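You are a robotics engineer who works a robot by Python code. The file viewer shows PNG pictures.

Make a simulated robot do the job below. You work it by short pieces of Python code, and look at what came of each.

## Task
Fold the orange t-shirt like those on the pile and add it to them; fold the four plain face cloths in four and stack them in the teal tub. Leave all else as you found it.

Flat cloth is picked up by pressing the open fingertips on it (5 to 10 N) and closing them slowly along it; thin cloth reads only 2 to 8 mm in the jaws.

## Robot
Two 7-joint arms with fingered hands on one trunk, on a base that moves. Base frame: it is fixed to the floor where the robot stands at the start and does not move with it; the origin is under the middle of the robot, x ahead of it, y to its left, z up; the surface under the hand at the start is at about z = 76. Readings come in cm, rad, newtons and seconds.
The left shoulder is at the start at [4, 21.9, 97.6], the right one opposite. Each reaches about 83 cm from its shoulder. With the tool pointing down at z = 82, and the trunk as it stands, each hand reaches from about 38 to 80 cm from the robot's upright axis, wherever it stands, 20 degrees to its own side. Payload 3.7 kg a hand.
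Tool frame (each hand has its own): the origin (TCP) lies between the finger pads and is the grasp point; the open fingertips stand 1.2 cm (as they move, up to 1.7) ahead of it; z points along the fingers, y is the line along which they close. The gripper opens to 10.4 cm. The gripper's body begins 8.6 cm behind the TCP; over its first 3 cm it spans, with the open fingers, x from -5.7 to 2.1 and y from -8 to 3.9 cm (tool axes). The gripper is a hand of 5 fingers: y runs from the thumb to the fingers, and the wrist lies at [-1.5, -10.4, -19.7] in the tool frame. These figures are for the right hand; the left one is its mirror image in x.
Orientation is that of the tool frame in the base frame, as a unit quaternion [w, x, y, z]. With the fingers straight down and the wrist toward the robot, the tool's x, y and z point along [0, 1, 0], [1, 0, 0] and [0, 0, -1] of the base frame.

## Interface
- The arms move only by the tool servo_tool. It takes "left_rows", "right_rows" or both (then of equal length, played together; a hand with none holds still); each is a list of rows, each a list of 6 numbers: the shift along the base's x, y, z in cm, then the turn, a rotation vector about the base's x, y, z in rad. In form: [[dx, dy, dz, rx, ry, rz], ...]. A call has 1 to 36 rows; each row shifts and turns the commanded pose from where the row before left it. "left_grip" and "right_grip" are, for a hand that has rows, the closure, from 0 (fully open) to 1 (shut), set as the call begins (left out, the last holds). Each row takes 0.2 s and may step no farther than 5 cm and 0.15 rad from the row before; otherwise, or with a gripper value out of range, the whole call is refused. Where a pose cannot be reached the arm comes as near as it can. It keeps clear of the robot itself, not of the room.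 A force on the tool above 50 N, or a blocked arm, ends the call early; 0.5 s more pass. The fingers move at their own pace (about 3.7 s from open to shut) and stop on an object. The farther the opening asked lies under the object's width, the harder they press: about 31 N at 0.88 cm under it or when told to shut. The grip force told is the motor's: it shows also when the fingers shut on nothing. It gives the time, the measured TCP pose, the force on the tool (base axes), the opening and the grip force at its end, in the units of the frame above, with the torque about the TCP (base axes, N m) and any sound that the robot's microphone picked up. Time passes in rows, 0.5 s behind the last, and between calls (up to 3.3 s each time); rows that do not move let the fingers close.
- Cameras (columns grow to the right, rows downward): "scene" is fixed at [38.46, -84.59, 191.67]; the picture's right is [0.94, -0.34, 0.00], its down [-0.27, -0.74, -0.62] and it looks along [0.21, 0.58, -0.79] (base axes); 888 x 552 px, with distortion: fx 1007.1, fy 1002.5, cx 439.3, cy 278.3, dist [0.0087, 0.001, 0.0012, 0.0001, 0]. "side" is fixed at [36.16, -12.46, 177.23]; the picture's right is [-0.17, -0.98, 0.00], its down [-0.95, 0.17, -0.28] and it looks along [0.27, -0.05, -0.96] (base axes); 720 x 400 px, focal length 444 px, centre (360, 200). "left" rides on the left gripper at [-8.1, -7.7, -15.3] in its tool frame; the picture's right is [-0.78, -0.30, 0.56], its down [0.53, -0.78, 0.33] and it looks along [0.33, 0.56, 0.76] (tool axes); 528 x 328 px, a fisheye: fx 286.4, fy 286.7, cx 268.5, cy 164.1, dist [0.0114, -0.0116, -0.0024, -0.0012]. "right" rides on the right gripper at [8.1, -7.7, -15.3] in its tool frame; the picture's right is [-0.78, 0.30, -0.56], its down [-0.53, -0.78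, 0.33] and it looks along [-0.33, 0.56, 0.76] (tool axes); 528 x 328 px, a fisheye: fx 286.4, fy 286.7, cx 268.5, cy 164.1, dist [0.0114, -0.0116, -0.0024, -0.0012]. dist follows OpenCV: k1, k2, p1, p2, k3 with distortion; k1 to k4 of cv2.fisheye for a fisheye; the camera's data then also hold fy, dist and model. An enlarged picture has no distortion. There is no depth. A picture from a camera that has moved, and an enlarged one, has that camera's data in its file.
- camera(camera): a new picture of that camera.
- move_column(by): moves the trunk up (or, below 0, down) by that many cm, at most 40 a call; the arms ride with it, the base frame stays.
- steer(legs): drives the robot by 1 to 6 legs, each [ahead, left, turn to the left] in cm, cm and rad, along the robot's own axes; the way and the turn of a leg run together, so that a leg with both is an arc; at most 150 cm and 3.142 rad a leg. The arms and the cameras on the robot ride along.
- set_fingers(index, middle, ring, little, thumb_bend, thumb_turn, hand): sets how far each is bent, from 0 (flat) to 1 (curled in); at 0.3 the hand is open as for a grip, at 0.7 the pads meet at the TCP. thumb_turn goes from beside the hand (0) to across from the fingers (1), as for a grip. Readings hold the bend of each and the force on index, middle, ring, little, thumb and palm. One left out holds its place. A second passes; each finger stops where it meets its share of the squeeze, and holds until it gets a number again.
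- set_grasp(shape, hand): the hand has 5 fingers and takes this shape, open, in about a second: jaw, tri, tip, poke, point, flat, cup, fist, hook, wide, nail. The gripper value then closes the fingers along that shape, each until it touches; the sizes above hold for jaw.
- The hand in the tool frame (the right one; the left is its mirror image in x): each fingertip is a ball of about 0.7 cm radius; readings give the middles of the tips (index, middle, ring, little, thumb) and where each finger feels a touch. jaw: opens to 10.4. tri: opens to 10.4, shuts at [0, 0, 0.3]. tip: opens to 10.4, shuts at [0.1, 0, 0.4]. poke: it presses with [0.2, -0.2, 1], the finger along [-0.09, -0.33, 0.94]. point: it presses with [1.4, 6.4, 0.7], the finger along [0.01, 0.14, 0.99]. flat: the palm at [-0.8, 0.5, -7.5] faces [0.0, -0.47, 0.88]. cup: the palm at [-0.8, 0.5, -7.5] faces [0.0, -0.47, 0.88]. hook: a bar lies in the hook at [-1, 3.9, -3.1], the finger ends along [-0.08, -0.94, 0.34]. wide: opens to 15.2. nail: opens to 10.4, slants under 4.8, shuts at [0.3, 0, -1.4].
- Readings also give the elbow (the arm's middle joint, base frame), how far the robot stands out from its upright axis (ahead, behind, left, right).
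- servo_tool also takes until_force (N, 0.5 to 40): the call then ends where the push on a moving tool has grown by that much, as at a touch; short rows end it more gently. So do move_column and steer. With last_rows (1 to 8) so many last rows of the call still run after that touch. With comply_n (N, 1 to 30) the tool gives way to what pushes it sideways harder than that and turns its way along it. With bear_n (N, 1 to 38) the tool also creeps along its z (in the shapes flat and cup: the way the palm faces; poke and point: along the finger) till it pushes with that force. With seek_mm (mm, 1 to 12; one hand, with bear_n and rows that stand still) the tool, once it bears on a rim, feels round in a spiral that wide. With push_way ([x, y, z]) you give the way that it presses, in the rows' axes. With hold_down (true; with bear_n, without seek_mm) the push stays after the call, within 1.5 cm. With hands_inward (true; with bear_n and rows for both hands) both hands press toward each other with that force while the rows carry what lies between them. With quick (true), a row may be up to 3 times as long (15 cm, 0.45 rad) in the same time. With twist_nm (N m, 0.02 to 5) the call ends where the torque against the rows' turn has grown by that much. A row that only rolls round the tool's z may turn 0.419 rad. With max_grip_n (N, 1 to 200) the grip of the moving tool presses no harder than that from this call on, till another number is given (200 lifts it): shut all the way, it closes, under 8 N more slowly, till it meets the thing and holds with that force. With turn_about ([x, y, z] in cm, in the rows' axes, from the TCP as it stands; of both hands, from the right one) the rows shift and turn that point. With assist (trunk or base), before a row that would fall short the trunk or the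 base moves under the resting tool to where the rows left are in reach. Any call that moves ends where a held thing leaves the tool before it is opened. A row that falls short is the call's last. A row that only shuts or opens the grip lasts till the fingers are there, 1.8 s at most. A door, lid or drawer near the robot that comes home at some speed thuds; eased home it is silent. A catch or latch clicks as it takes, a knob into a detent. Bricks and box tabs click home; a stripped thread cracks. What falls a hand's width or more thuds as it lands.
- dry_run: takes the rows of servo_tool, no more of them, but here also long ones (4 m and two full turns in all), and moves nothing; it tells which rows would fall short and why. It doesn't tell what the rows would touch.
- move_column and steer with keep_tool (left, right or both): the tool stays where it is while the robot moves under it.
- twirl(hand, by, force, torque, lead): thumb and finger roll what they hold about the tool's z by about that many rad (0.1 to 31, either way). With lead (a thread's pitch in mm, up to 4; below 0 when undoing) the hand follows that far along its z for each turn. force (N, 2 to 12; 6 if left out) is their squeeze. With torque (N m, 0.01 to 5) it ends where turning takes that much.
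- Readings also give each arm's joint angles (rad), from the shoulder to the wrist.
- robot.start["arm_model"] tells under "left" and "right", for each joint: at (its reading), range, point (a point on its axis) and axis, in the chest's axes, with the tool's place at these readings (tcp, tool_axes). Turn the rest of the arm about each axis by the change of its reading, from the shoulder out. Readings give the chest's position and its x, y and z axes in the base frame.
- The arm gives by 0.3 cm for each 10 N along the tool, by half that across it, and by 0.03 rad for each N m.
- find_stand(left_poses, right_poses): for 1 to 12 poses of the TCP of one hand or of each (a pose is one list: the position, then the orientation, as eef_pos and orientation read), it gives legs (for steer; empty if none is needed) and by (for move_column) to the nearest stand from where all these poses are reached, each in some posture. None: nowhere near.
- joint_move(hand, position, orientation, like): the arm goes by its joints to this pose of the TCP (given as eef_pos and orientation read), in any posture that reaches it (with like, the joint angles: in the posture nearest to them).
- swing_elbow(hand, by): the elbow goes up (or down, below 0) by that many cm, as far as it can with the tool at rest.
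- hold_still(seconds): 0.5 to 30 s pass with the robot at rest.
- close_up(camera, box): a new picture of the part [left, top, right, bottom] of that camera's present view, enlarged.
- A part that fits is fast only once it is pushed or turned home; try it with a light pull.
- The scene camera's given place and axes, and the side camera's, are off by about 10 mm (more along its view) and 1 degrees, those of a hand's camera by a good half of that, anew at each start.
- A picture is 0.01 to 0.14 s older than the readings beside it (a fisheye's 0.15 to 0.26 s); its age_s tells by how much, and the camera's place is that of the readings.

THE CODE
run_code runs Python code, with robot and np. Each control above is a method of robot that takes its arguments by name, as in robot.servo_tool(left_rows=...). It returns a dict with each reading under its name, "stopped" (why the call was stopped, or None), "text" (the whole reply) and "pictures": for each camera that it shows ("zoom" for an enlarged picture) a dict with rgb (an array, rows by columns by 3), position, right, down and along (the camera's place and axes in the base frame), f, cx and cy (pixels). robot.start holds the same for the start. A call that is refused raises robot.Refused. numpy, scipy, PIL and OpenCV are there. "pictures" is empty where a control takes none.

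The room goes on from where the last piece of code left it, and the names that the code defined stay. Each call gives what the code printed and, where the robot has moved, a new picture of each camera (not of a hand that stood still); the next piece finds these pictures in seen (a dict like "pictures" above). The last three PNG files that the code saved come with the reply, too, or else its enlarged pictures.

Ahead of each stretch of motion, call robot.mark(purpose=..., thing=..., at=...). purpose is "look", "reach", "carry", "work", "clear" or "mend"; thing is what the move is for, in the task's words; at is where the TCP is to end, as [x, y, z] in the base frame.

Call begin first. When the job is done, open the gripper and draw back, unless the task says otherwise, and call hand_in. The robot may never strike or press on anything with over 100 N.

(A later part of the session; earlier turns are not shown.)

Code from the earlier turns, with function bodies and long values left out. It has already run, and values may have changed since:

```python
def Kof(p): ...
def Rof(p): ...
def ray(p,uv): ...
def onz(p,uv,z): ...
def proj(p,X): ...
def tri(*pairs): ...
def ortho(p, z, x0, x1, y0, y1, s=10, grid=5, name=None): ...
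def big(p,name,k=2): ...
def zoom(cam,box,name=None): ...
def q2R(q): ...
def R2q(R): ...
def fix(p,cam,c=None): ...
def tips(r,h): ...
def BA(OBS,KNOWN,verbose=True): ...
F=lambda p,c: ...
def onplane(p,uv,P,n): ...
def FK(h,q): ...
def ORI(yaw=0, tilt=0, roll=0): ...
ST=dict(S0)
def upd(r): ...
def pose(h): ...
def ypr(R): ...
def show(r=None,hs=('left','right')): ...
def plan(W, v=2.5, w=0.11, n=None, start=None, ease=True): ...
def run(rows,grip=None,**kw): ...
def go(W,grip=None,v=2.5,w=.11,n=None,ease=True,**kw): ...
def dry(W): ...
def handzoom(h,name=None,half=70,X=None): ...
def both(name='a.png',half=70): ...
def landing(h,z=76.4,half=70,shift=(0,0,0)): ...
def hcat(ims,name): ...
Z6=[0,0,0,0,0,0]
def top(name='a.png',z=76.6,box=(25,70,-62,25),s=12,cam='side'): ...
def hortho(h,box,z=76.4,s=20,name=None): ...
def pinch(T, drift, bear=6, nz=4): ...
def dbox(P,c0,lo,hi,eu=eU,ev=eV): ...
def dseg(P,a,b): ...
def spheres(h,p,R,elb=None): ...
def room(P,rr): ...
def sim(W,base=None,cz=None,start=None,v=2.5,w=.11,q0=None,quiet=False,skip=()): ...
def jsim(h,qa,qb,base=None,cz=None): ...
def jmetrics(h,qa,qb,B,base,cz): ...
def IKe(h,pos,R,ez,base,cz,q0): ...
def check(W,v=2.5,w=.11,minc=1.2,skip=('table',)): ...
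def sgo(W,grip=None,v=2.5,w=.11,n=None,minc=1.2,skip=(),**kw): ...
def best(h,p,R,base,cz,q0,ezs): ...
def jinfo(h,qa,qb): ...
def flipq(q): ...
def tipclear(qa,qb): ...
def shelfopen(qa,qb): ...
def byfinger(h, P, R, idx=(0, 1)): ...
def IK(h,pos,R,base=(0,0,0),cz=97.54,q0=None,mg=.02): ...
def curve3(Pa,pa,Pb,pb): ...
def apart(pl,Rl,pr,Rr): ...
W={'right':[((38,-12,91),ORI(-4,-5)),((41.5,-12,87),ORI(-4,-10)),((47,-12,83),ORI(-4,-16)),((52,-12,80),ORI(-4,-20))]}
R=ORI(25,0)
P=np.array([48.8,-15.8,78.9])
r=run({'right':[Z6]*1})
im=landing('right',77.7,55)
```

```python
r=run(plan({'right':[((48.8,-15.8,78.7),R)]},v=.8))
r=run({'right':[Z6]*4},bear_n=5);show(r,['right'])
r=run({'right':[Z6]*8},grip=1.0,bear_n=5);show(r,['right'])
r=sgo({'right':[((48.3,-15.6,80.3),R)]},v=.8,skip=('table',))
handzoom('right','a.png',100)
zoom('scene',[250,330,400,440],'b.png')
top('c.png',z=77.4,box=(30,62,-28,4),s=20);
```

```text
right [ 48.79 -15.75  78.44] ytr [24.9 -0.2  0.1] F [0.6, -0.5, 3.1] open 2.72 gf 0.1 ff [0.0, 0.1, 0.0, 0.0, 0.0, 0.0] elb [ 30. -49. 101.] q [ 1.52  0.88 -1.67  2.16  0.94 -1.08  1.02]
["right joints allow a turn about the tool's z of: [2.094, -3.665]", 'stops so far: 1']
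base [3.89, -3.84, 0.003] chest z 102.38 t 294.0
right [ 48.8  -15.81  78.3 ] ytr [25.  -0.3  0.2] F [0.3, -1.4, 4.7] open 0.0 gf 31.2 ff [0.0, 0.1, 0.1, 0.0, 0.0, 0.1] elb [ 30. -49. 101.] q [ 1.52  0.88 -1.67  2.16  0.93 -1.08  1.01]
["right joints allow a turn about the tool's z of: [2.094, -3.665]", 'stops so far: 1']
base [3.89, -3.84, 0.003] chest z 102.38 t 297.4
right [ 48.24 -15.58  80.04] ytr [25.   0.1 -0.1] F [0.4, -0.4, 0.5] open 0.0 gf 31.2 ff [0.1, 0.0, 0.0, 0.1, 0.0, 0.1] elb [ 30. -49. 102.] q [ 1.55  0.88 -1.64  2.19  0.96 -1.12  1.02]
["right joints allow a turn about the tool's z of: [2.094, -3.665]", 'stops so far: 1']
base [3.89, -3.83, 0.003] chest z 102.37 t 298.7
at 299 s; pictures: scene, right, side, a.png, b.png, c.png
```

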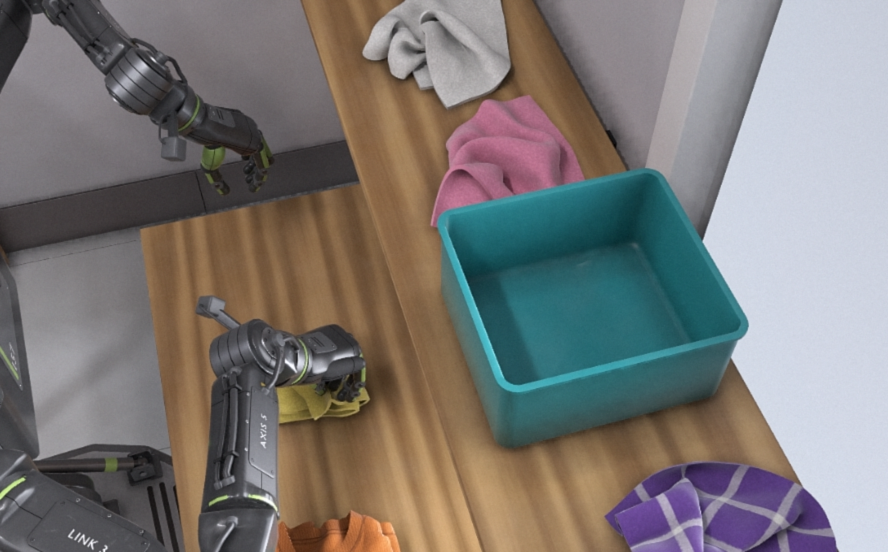

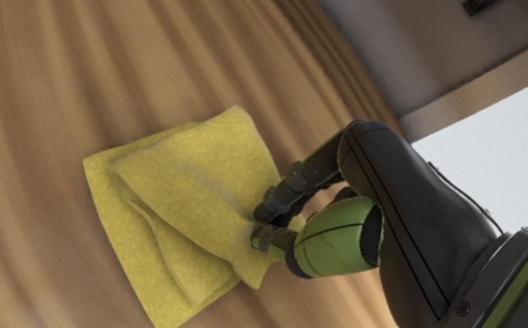

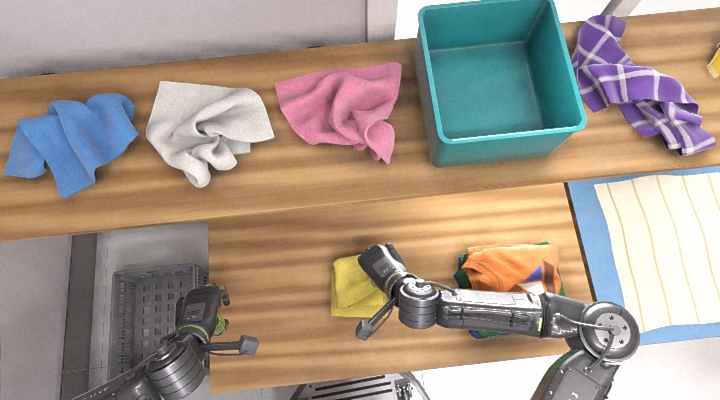

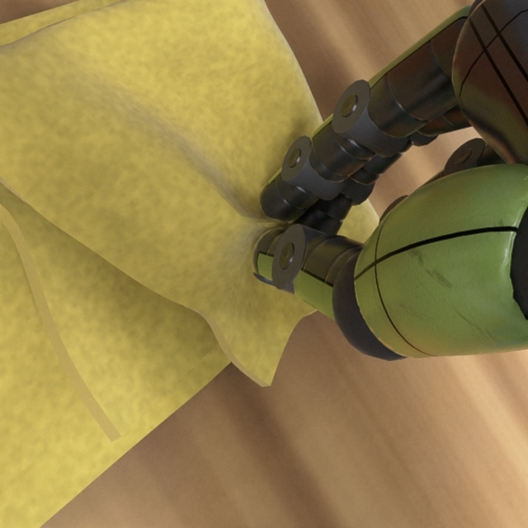

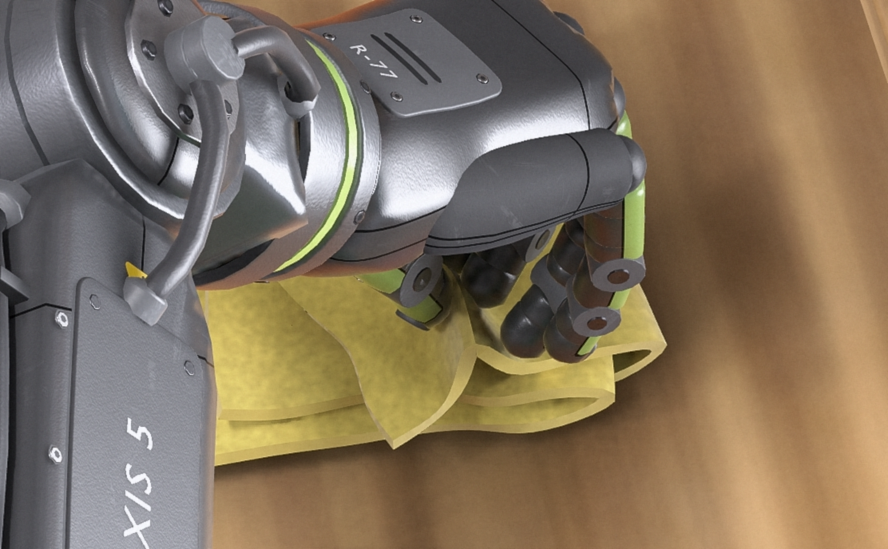

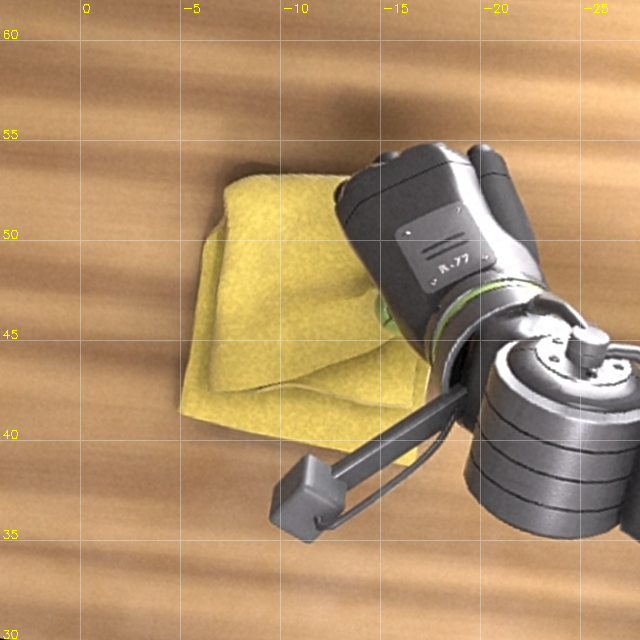

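```python
r=sgo({'right':[((46,-14.8,80),ORI(15,0)),((44.4,-14.3,79.0),ORI(8,0))]},v=.8,skip=('table',))
handzoom('right','a.png',100)
zoom('scene',[230,330,380,440],'b.png')
top('c.png',z=77.4,box=(30,62,-28,4),s=20);
```

```text
right [ 44.4  -14.3   79.02] ytr [ 8. -0.  0.] F [0.4, -0.2, 0.7] open 0.0 gf 31.1 ff [0.1, 0.0, 0.1, 0.0, 0.0, 0.0] elb [ 32. -46. 101.] q [ 1.5   0.77 -1.64  2.34  0.8  -1.45  1.49]
["right joints allow a turn about the tool's z of: [1.571, -4.189]", 'stops so far: 1']
base [3.89, -3.84, 0.003] chest z 102.37 t 300.4
at 300 s; pictures: scene, right, side, a.png, b.png, c.png
```

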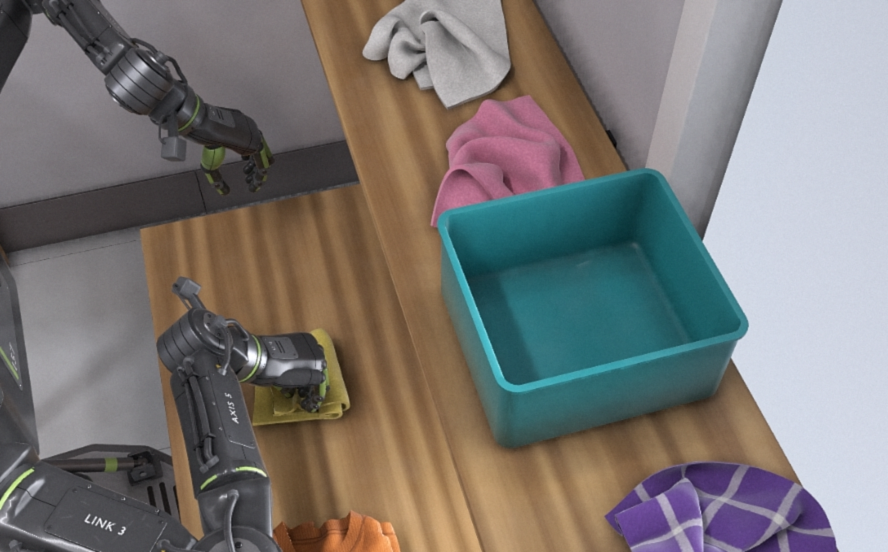

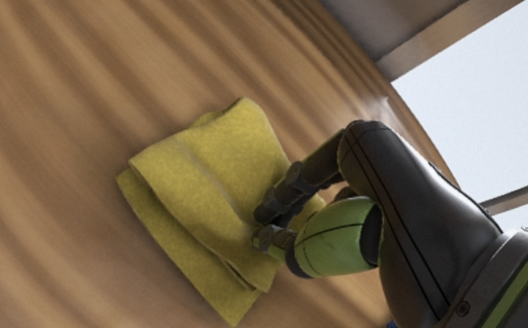

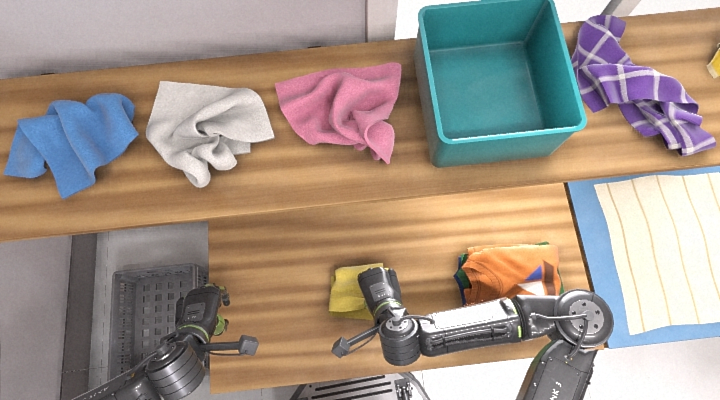

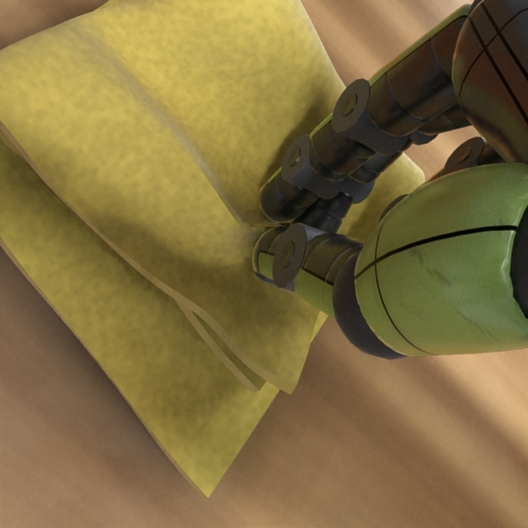

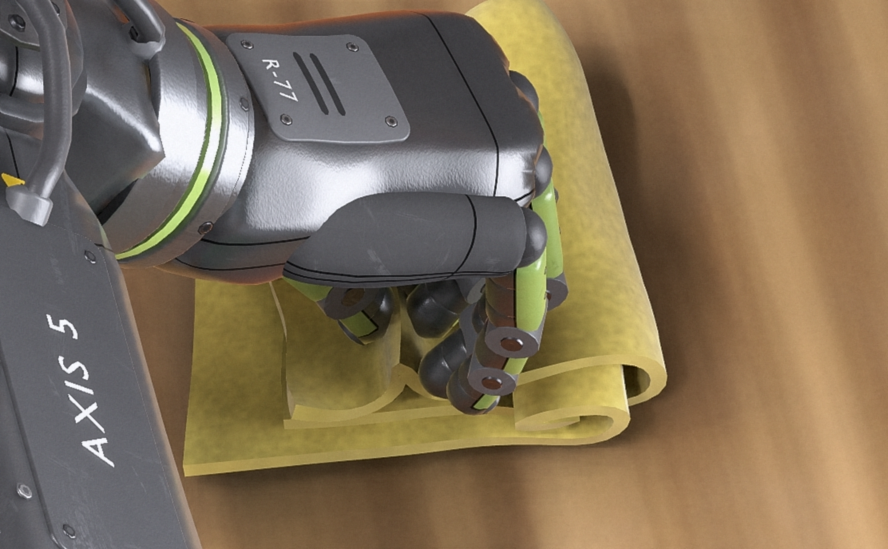

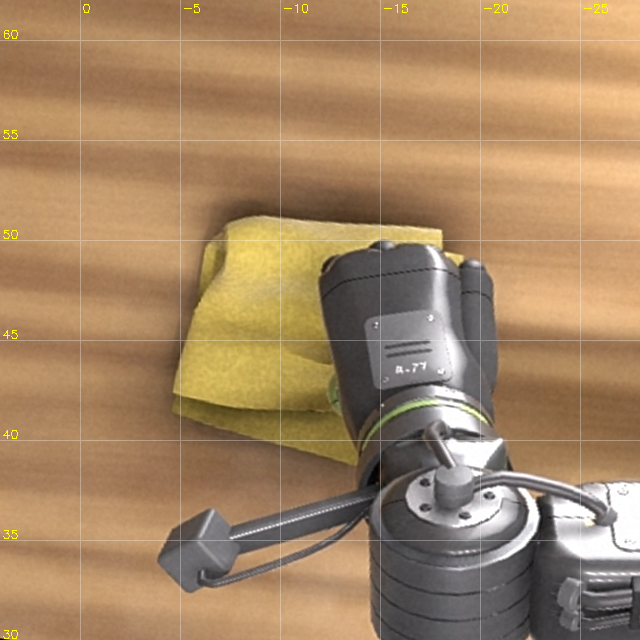

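```python
r=run({'right':[[0,0,-.25,0,0,0]]*2+[[-.2,.03,0,0,0,0]]*6},grip=.64);show(r,['right'])
handzoom('right','a.png',100)
robot.mark(purpose='reach',thing='yellow face cloth',at=[50,-13,83])
r=sgo({'right':[((43.4,-14.2,81.5),ORI(7,0)),((48,-15,84),ORI(-3,0))]},v=1.6,grip=.45,skip=('table',))
hortho('right',(32,58,-25,1),z=77.4,s=24,name='b.png');
zoom('scene',[230,330,380,440],'c.png');
```

```text
right [ 43.24 -14.05  78.5 ] ytr [ 8.   0.2 -0. ] F [-0.5, -0.6, 1.8] open 3.88 gf 0.1 ff [0.0, 0.1, 0.1, 0.0, 0.0, 0.1] elb [ 32. -46. 100.] q [ 1.49  0.76 -1.67  2.37  0.77 -1.46  1.54]
["right joints allow a turn about the tool's z of: [1.396, -4.363]", 'stops so far: 1']
base [3.89, -3.84, 0.003] chest z 102.68 t 303.2
right [ 48.03 -15.05  83.94] ytr [-2.9  0.  -0.2] F [0.1, -0.2, 0.8] open 5.73 gf 0.0 ff [0.1, 0.0, 0.1, 0.0, 0.1, 0.0] elb [ 33. -45. 104.] q [ 1.62  0.71 -1.57  2.21  0.97 -1.57  1.55]
["right joints allow a turn about the tool's z of: [2.094, -4.189]", 'stops so far: 1']
base [3.89, -3.84, 0.003] chest z 102.33 t 305.1
at 305 s; pictures: scene, right, side, a.png, b.png, c.png
```

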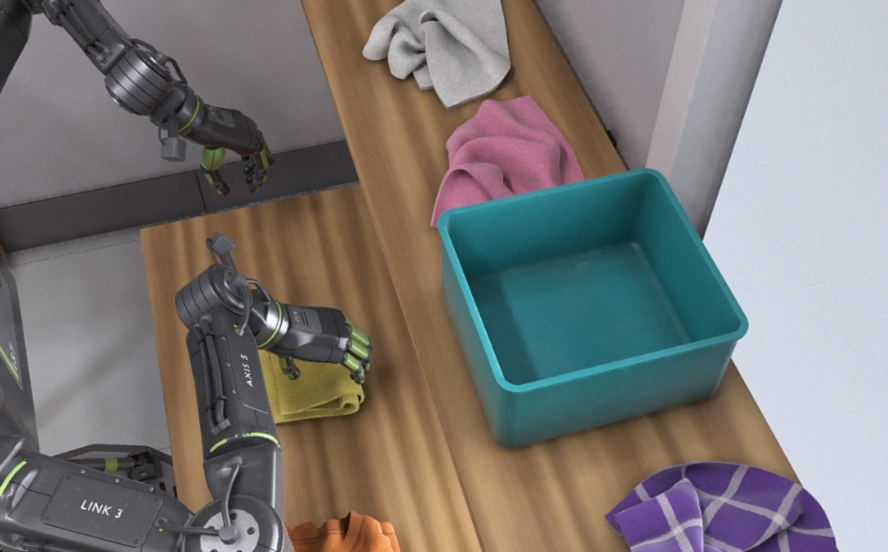

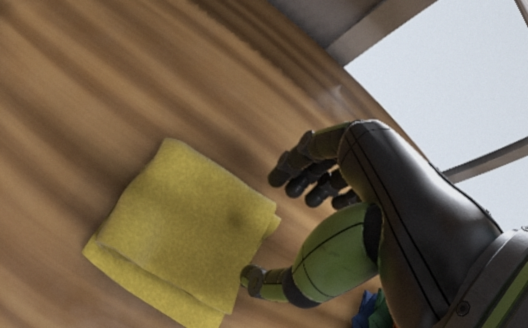

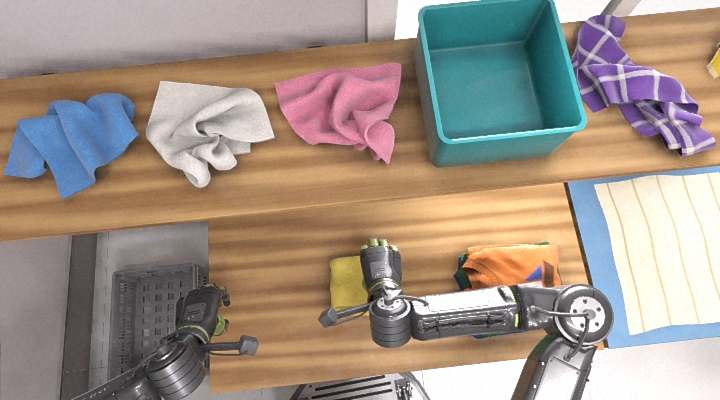

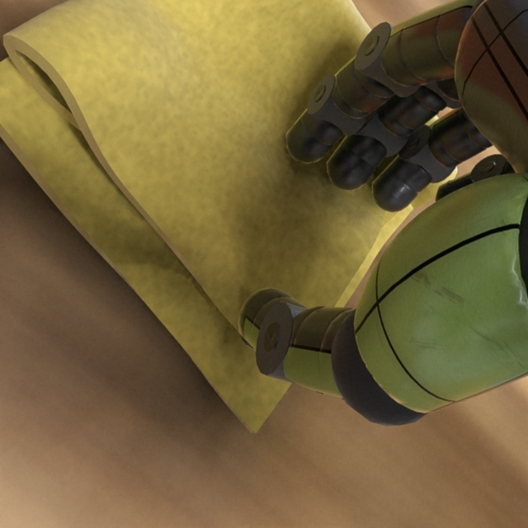

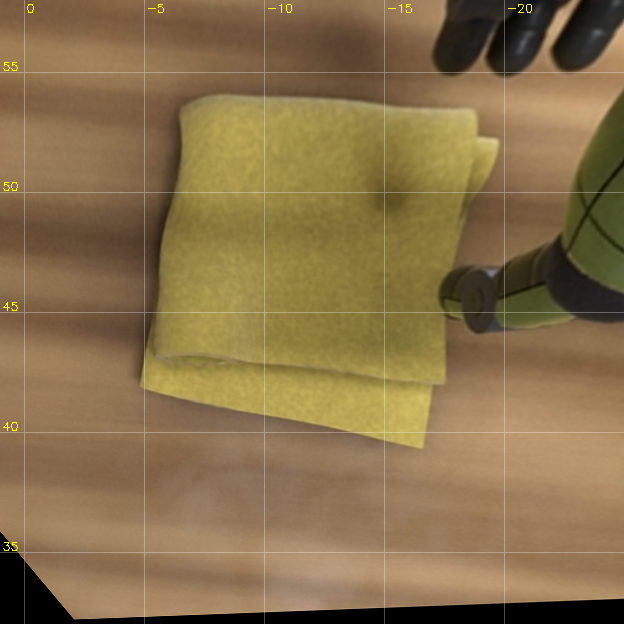

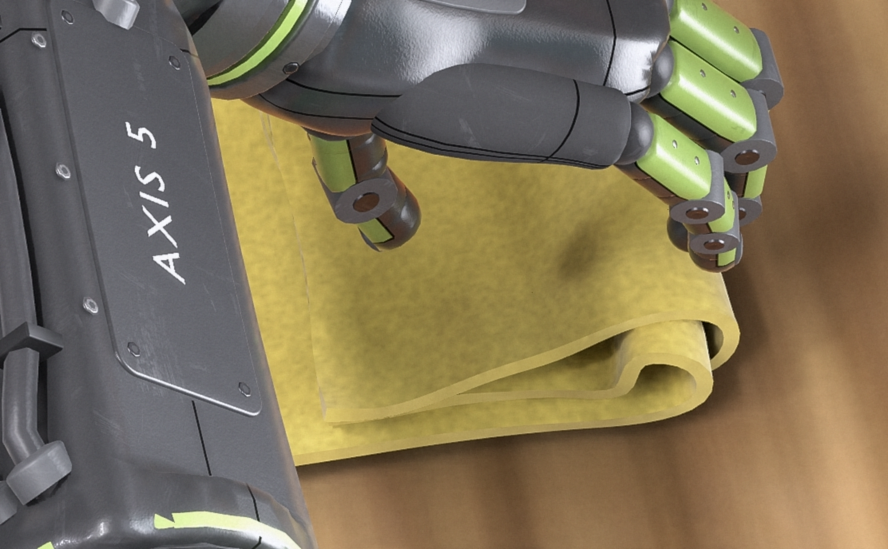

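```python
zs=zoom('scene',[420,150,770,460]);zd=zoom('side',[400,0,600,180]);hcat([zs['rgb'],zd['rgb']],'a.png')
print(ST['trunk travel left (down, up)'],ST['stands out'])
def tryp(h,P,R,base,cz,q0):
    q,e,pts=IK(h,P,R,base,cz,q0);return round(e,1),q.round(2).tolist(),pts[3].round(0).tolist(),{k:round(float(x),1) for k,x in room(*spheres(h,P,R,pts[3])).items() if x<5}
q0=ST['right_joint angles']
for base,cz in [((3.9,-3.8,0),121),((11,-3.8,0),116),((11,-3.8,0),122),((11,-3.8,0),128)]:
    print(base,cz)
    for P,R in [((50.6,-12,78),ORI(-4,-12)),((48,-20,110),ORI(-4,0)),((52,-33,131),ORI(-4,15)),((64,-37,131),ORI(-4,10)),((64,-37,121),ORI(-4,0)),((74,-37.5,112.5),ORI(-4,-10)),((40,-6,78),ORI(90,0)),((36,-13,88),ORI(20,0))]:
        print('  ',P,tryp('right',P,R,base,cz,q0))
```

```text
[-26.1, 21.0] [51.0, 42.0, 54.0, 47.0]
(3.9, -3.8, 0) 121
   (50.6, -12, 78) (0.0, [1.19, 0.48, -1.78, 1.66, 0.72, -1.17, 1.52], [35.0, -39.0, 110.0], {'table': 3.2})
   (48, -20, 110) (0.0, [1.75, 0.87, -1.45, 2.2, 1.18, -1.6, 1.37], [29.0, -49.0, 125.0], {'shelf': 5.0})
   (52, -33, 131) (0.0, [2.03, 1.05, -1.21, 1.86, 1.31, -1.64, 0.81], [23.0, -52.0, 129.0], {})
   (64, -37, 131) (0.0, [1.99, 0.81, -1.29, 1.25, 1.27, -1.49, 0.46], [29.0, -47.0, 131.0], {})
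   (64, -37, 121) (0.0, [1.83, 0.85, -1.33, 1.3, 1.31, -1.47, 0.49], [29.0, -48.0, 127.0], {'tub': 2.9})
   (74, -37.5, 112.5) (0.6, [1.76, 0.27, -1.29, 0.13, 1.3, -1.32, -0.08], [38.0, -32.0, 128.0], {'shelf': 4.6, 'tub': -3.0})
   (40, -6, 78) (0.0, [1.07, 0.61, -1.71, 1.76, 1.36, -0.65, -0.49], [32.0, -42.0, 108.0], {'table': 3.9})
   (36, -13, 88) (0.0, [1.26, 0.78, -1.9, 2.46, 0.35, -1.35, 1.54], [31.0, -47.0, 113.0], {})
(11, -3.8, 0) 116
   (50.6, -12, 78) (0.0, [1.24, 0.58, -1.78, 2.01, 0.7, -1.38, 1.68], [41.0, -41.0, 107.0], {'table': 3.2})
   (48, -20, 110) (0.0, [1.89, 0.9, -1.32, 2.37, 1.42, -1.75, 1.49], [35.0, -49.0, 123.0], {'shelf': 5.0})
   (52, -33, 131) (0.0, [2.16, 1.06, -1.1, 1.9, 1.45, -1.84, 0.83], [29.0, -52.0, 126.0], {})
   (64, -37, 131) (0.0, [2.1, 0.88, -1.23, 1.39, 1.33, -1.67, 0.51], [33.0, -49.0, 128.0], {})
   (64, -37, 121) (0.0, [1.94, 0.96, -1.27, 1.51, 1.37, -1.65, 0.57], [33.0, -51.0, 124.0], {'tub': 2.9})
   (74, -37.5, 112.5) (0.0, [1.79, 0.66, -1.33, 0.92, 1.33, -1.53, 0.3], [40.0, -44.0, 122.0], {'shelf': 4.6, 'tub': -3.0})
   (40, -6, 78) (0.0, [1.68, 0.43, -2.42, 2.11, 0.61, -0.25, 0.73], [44.0, -38.0, 118.0], {'table': 3.9})
   (36, -13, 88) (6.4, [-0.23, -0.37, -0.43, 2.49, -0.41, -1.81, -0.33], [10.0, -13.0, 87.0], {})
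(11, -3.8, 0) 122
   (50.6, -12, 78) (0.0, [1.13, 0.54, -1.83, 1.88, 0.58, -1.28, 1.69], [40.0, -40.0, 110.0], {'table': 3.2})
   (48, -20, 110) (0.0, [1.77, 0.93, -1.43, 2.46, 1.23, -1.68, 1.56], [35.0, -50.0, 126.0], {'shelf': 5.0})
   (52, -33, 131) (0.0, [2.06, 1.18, -1.14, 2.09, 1.42, -1.73, 0.9], [27.0, -54.0, 129.0], {})
   (64, -37, 131) (0.0, [1.99, 1.0, -1.25, 1.59, 1.32, -1.58, 0.6], [32.0, -51.0, 130.0], {})
   (64, -37, 121) (0.0, [1.84, 1.05, -1.32, 1.65, 1.35, -1.53, 0.64], [32.0, -52.0, 127.0], {'tub': 2.9})
   (74, -37.5, 112.5) (0.0, [1.69, 0.73, -1.36, 1.04, 1.33, -1.42, 0.37], [40.0, -45.0, 125.0], {'shelf': 4.6, 'tub': -3.0})
   (40, -6, 78) (0.0, [1.49, 0.42, -2.4, 1.97, 0.47, -0.24, 0.74], [44.0, -37.0, 118.0], {'table': 3.9})
   (36, -13, 88) (3.2, [0.12, 0.59, -0.98, 2.49, -0.01, -1.59, 0.78], [19.0, -42.0, 95.0], {})
(11, -3.8, 0) 128
   (50.6, -12, 78) (0.0, [1.02, 0.49, -1.87, 1.72, 0.48, -1.16, 1.71], [39.0, -39.0, 113.0], {'table': 3.2})
   (48, -20, 110) (0.2, [1.51, 0.93, -1.43, 2.49, 0.98, -1.68, 1.57], [36.0, -50.0, 127.0], {'shelf': 5.0})
   (52, -33, 131) (0.0, [1.97, 1.3, -1.2, 2.25, 1.36, -1.6, 0.97], [24.0, -56.0, 133.0], {})
   (64, -37, 131) (0.0, [1.89, 1.1, -1.3, 1.74, 1.28, -1.47, 0.68], [30.0, -53.0, 134.0], {})
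   (64, -37, 121) (0.0, [1.75, 1.11, -1.39, 1.75, 1.29, -1.4, 0.7], [30.0, -53.0, 131.0], {'tub': 2.9})
   (74, -37.5, 112.5) (0.0, [1.59, 0.77, -1.4, 1.11, 1.31, -1.31, 0.42], [39.0, -46.0, 129.0], {'shelf': 4.6, 'tub': -3.0})
   (40, -6, 78) (0.0, [1.31, 0.39, -2.39, 1.79, 0.35, -0.19, 0.76], [44.0, -36.0, 119.0], {'table': 3.9})
   (36, -13, 88) (0.0, [1.03, 0.71, -2.11, 2.44, -0.04, -1.45, 1.7], [36.0, -45.0, 114.0], {})
at 305 s; pictures: a.png
```

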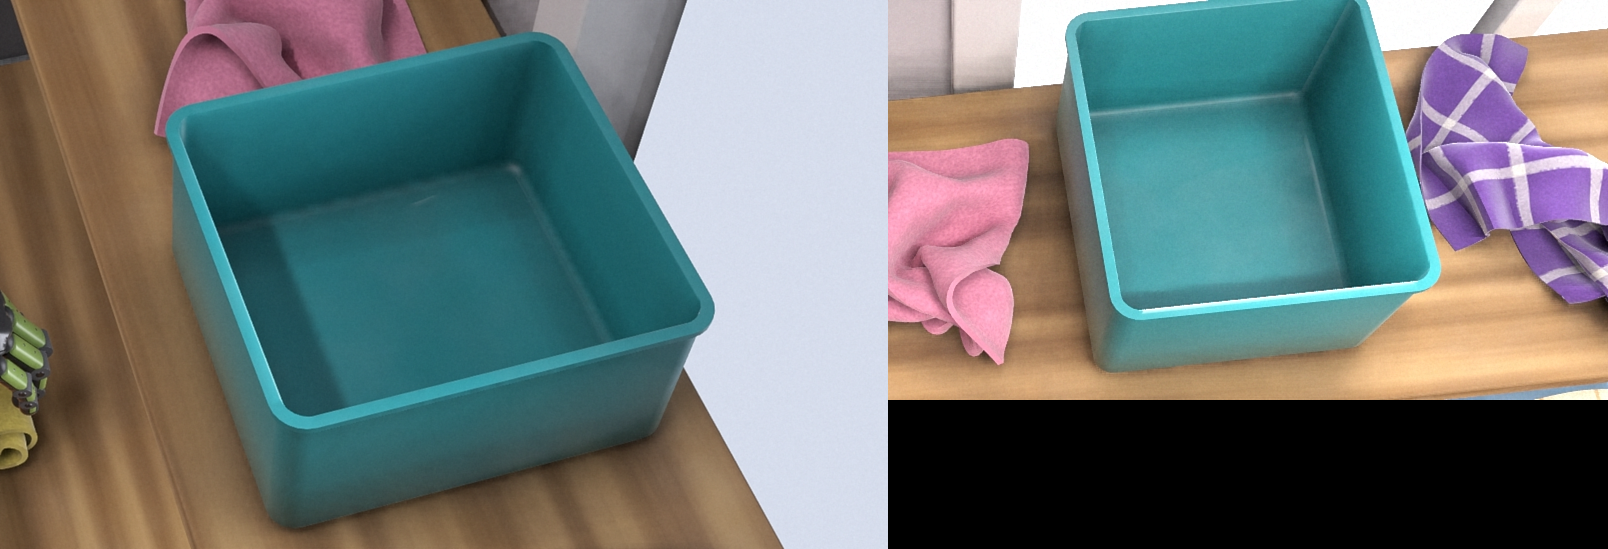

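```python
ZS=fix(zs,'scene');ZD=fix(zd,'side')
for nm,a,b in [('NL',(178,113),(238,313)),('NR',(287,421),(545,281)),('FL',(546,41),(187,22)),('FR',(707,313),(467,-9))]:
    print(nm,tri((ZS,a),(ZD,b)))
for nm,p,uv in [('floor FL scene',ZS,(516,166)),('floor left scene',ZS,(225,232)),('floor far scene',ZS,(608,338)),('floor FR side',ZD,(415,93)),('floor far side',ZD,(205,114)),('floor right side',ZD,(455,275))]:
    print(nm,onz(p,uv,109.6).round(1))
for nm,p,uv in [('base NR scene',ZS,(283,530)),('base FR scene',ZS,(662,432)),('base NL side',ZD,(208,373)),('base NR side',ZD,(478,345))]:
    print(nm,onz(p,uv,109.1).round(1))
```

```text
NL (array([ 59.91, -26.82, 120.29]), [0.23, 0.23])
NR (array([ 58.35, -46.18, 120.25]), [0.03, 0.03])
FL (array([ 81.2 , -28.4 , 120.01]), [0.21, 0.21])
FR (array([ 79.82, -47.59, 120.5 ]), [0.23, 0.23])
floor FL scene [[ 80.8 -28.7 109.6]]
floor left scene [[ 62.8 -27.4 109.6]]
floor far scene [[ 80.  -41.5 109.6]]
floor FR side [[ 79.9 -47.8 109.6]]
floor far side [[ 81.  -31.1 109.6]]
floor right side [[ 64.1 -46.4 109.6]]
base NR scene [[ 58.8 -46.  109.1]]
base FR scene [[ 80.  -47.6 109.1]]
base NL side [[ 59.9 -26.7 109.1]]
base NR side [[ 58.5 -46.6 109.1]]
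at 305 s; pictures: none, as the robot has not moved
```

```python
def room(P,rr):
    o={}
    o['shelf']=(dbox(P,np.array([57.3,0,0]),(0,-120,107.2),(30,80,109.2))-rr).min()
    o['wall']=(dbox(P,np.array([86.8,0,0]),(0,-150,0),(30,150,250))-rr).min()
    o['brk']=min((dseg(P,(66,-10,106.8),(86,-11.3,97.6))-rr-.7).min(),(dseg(P,(62,-9.8,106.9),(86,-11.3,106.9))-rr-.7).min())
    o['table']=(dbox(P,np.array([28.6,0,0]),(0,-120,70),(58,22.5,76))-rr).min()
    c=np.array([69.8,-37.2,0]);a,b,t=10.7,9.65,.9
    o['tub']=min((dbox(P,c,lo,hi)-rr).min() for lo,hi in [((-a-t,-b-t,109),(-a,b+t,120.4)),((a,-b-t,109),(a+t,b+t,120.4)),((-a,-b-t,109),(a,-b,120.4)),((-a,b,109),(a,b+t,120.4))])
    return o
R=ORI(-6,-11);P=np.array([50.8,-12.2,78.2])
robot.mark(purpose='reach',thing='yellow face cloth',at=P.tolist())
r=sgo({'right':[(P+[.2,-.2,3.6],ORI(-6,-9)),(P,R)]},grip=.42,v=1.3,skip=('table',))
print(tips(ST,'right').round(1))
r=run({'right':[Z6]*4},bear_n=6);show(r,['right'])
zoom('scene',[250,320,400,430],'a.png')
r=run({'right':[Z6]*11},grip=1.0,bear_n=6);show(r,['right'])
zoom('scene',[250,320,400,430],'b.png');handzoom('right','c.png',100);
```

```text
right [ 50.81 -12.27  78.21] ytr [ -5.9 -11.1   0.1] F [-0.4, -0.4, 0.3] open 5.98 gf 0.1 ff [0.1, 0.1, 0.1, 0.1, 0.0, 0.1] elb [ 36. -41. 101.] q [ 1.52  0.57 -1.6   1.92  1.06 -1.48  1.49]
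["right joints allow a turn about the tool's z of: [2.094, -3.665]", 'stops so far: 1']
base [3.89, -3.84, 0.003] chest z 102.28 t 307.3
[[ 54.4 -12.   77.1]
 [ 54.3 -13.7  77.1]
 [ 54.3 -15.5  77.4]
 [ 54.4 -17.   78.7]
 [ 47.1 -11.8  78.6]]
right [ 50.74 -12.17  77.62] ytr [ -5.9 -10.6   0.3] F [0.1, -1.3, 5.3] open 5.96 gf 0.0 ff [4.0, 0.0, 0.0, 0.1, 0.0, 0.0] elb [ 36. -41. 101.] q [ 1.51  0.57 -1.61  1.93  1.04 -1.48  1.5 ]
["right joints allow a turn about the tool's z of: [2.094, -3.665]", 'stops so far: 1']
base [3.89, -3.84, 0.003] chest z 102.28 t 308.5
right [ 50.56 -12.09  77.5 ] ytr [ -5.7 -11.    0.4] F [-2.7, -0.5, 7.0] open 0.0 gf 31.3 ff [0.1, 0.0, 0.2, 0.0, 0.0, 0.0] elb [ 36. -41. 100.] q [ 1.51  0.57 -1.61  1.93  1.04 -1.48  1.5 ]
["right joints allow a turn about the tool's z of: [2.094, -3.665]", 'stops so far: 1']
base [3.9, -3.84, 0.003] chest z 102.27 t 313.7
at 314 s; pictures: scene, right, side, a.png, b.png, c.png
```

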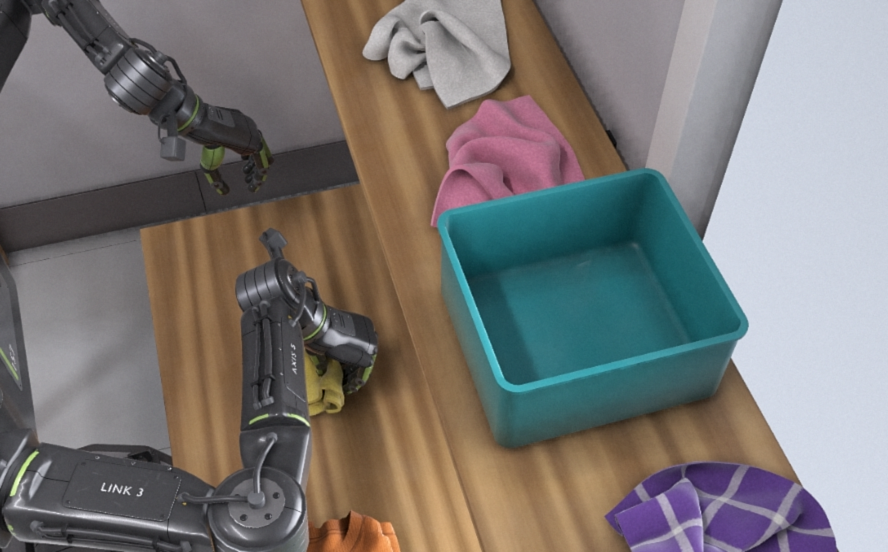

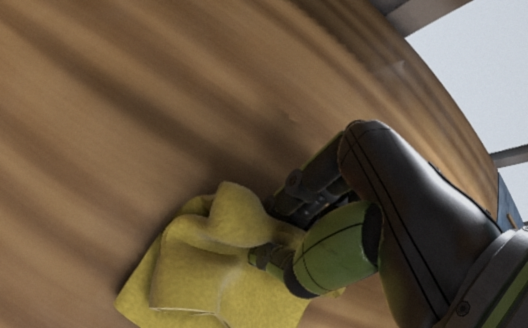

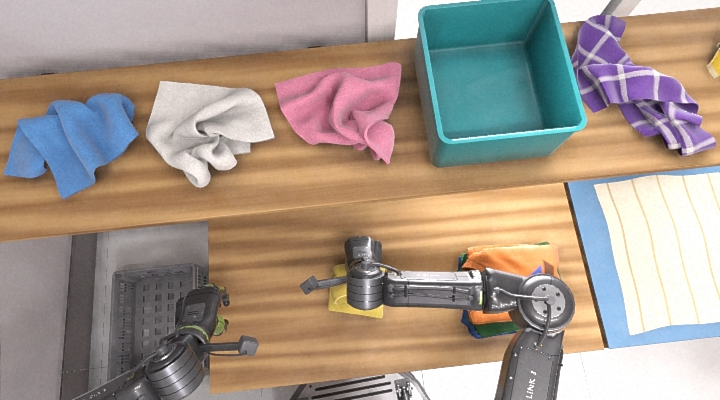

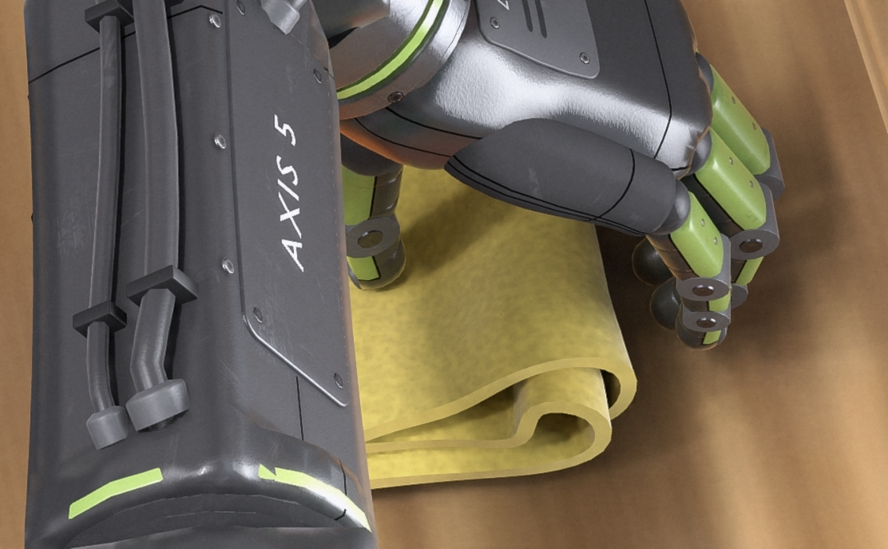

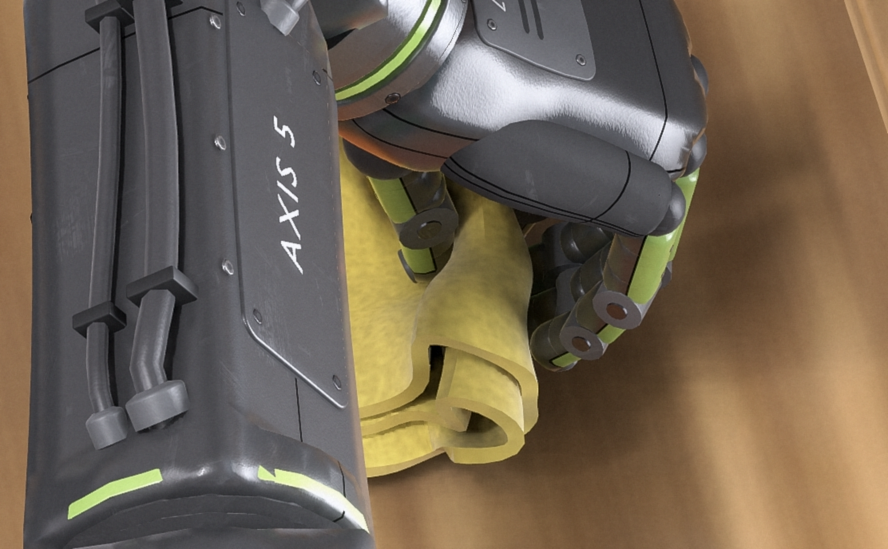

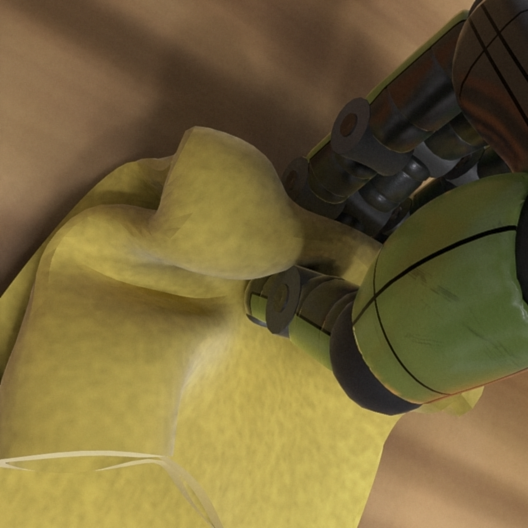

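```python
pk_d=fix(zoom('side',[265,50,415,175]),'side');pk_s=fix(zoom('scene',[410,80,610,240]),'scene');hcat([pk_d['rgb'],pk_s['rgb']],'a.png')
wh_d=fix(zoom('side',[135,70,285,195]),'side');wh_s=fix(zoom('scene',[345,0,535,120]),'scene');hcat([wh_d['rgb'],wh_s['rgb']],'b.png')
bl_d=fix(zoom('side',[0,80,150,205]),'side')
hcat([top(None,z=109.6,box=(56,88,-30,48),s=16)],'c.png')
```

```text
at 314 s; pictures: a.png, b.png, c.png
```

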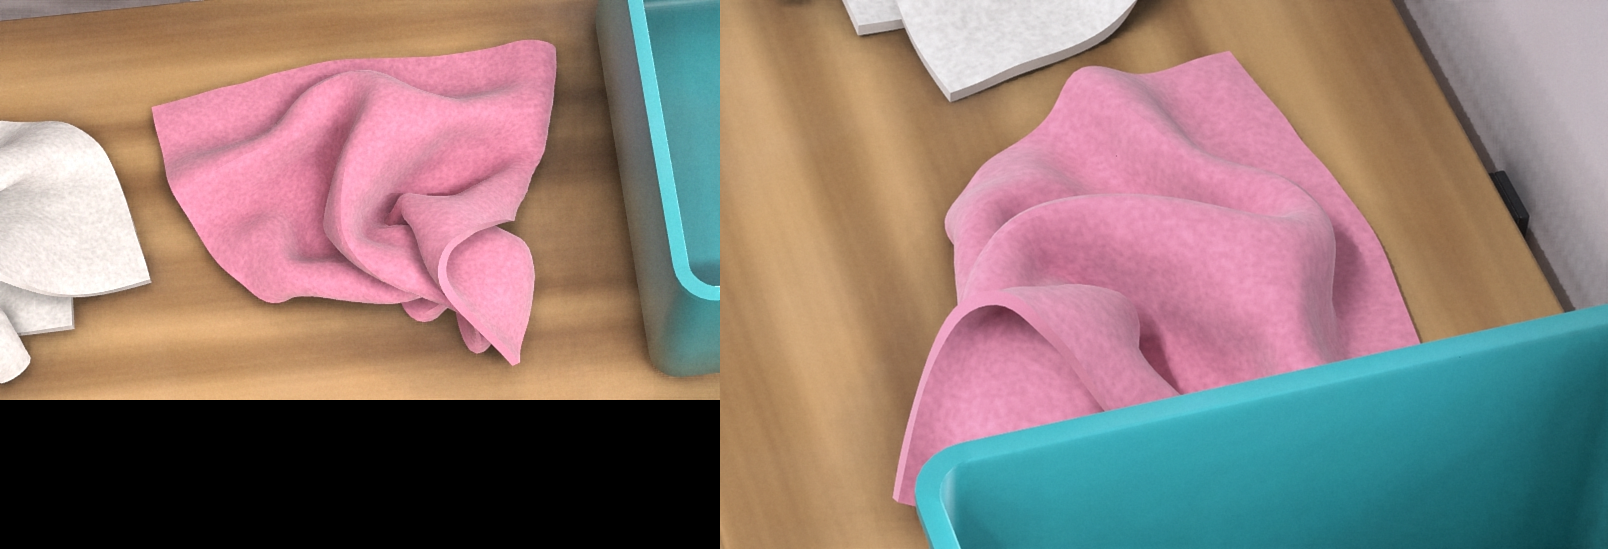

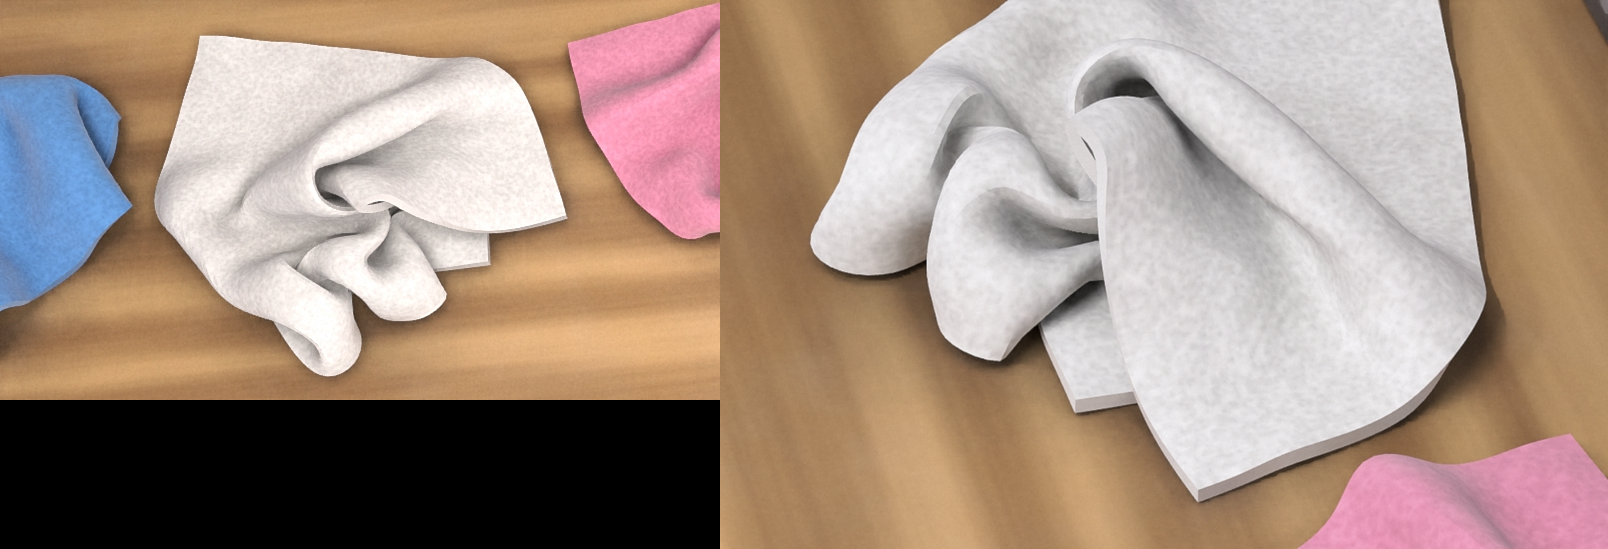

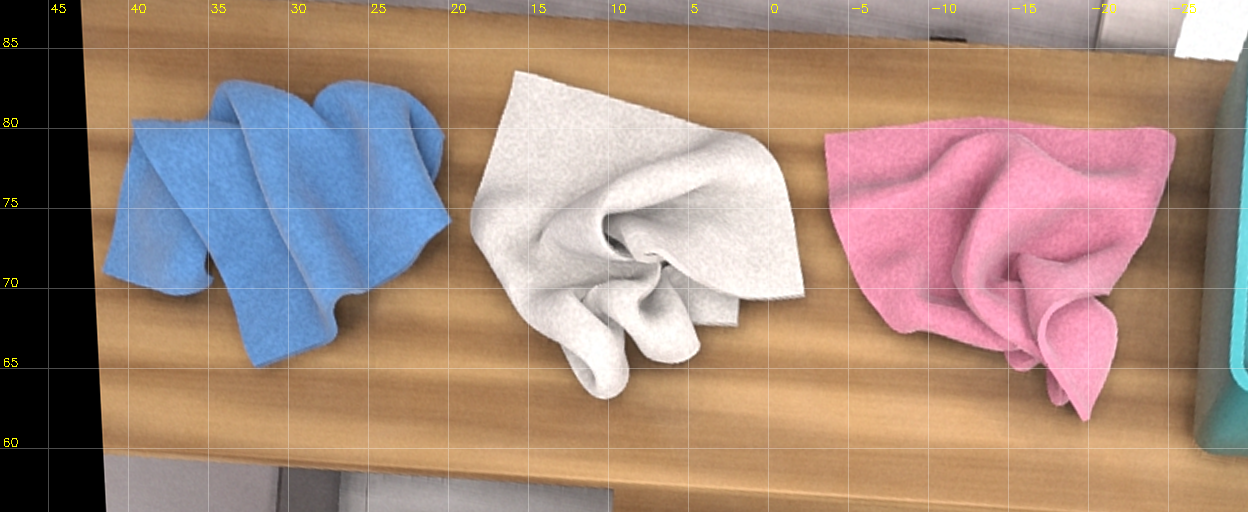

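```python
W={'right':[((48.8,-12.3,83),ORI(-6,-9)),((46,-14,91),ORI(-5,0)),((45.5,-17,97),ORI(-4,6))],'left':[((45,14.5,90),ORI(0,0)),((45,13,94),ORI(0,5)),((45,12,98),ORI(0,10))]}
sim(W)
robot.mark(purpose='carry',thing='yellow face cloth',at=[72.3,-37.2,112.5])
r=sgo(W,v=2,skip=('table',),grip={'left':.69})
zoom('scene',[215,285,375,435],'a.png');handzoom('right','b.png',120);
```

```text
left rows 11 ikerr 0.0 {} q [ 2.12  0.92 -1.61  2.35  1.28 -1.51  1.44] elb [ 26.  42. 113.]
right rows 11 ikerr 0.0 {'table': (4.1, 0)} q [ 1.87  0.77 -1.36  2.27  1.24 -1.74  1.5 ] elb [ 31. -46. 110.]
hands apart 5.3 6
right [ 45.51 -17.17  96.72] ytr [-4.3  5.7 -0.1] F [0.8, 0.1, 0.0] open 0.0 gf 32.0 ff [0.0, 0.0, 0.1, 0.1, 0.0, 0.1] elb [ 31. -46. 110.] q [ 1.86  0.77 -1.36  2.28  1.24 -1.74  1.52]
left [45.02 11.94 97.96] ytr [ 0.2 10.   0.2] F [-0.4, 0.5, -0.1] open 3.32 gf 0.1 ff [0.0, 0.0, 0.1, 0.0, 0.0, 0.0] elb [ 26.  42. 113.] q [ 2.12  0.92 -1.61  2.36  1.27 -1.51  1.45]
["left joints allow a turn about the tool's z of: [4.189, -2.269]", "right joints allow a turn about the tool's z of: [2.094, -4.189]", 'stops so far: 1']
base [3.89, -3.84, 0.003] chest z 102.46 t 316.9
at 317 s; pictures: scene, right, left, side, a.png, b.png
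```

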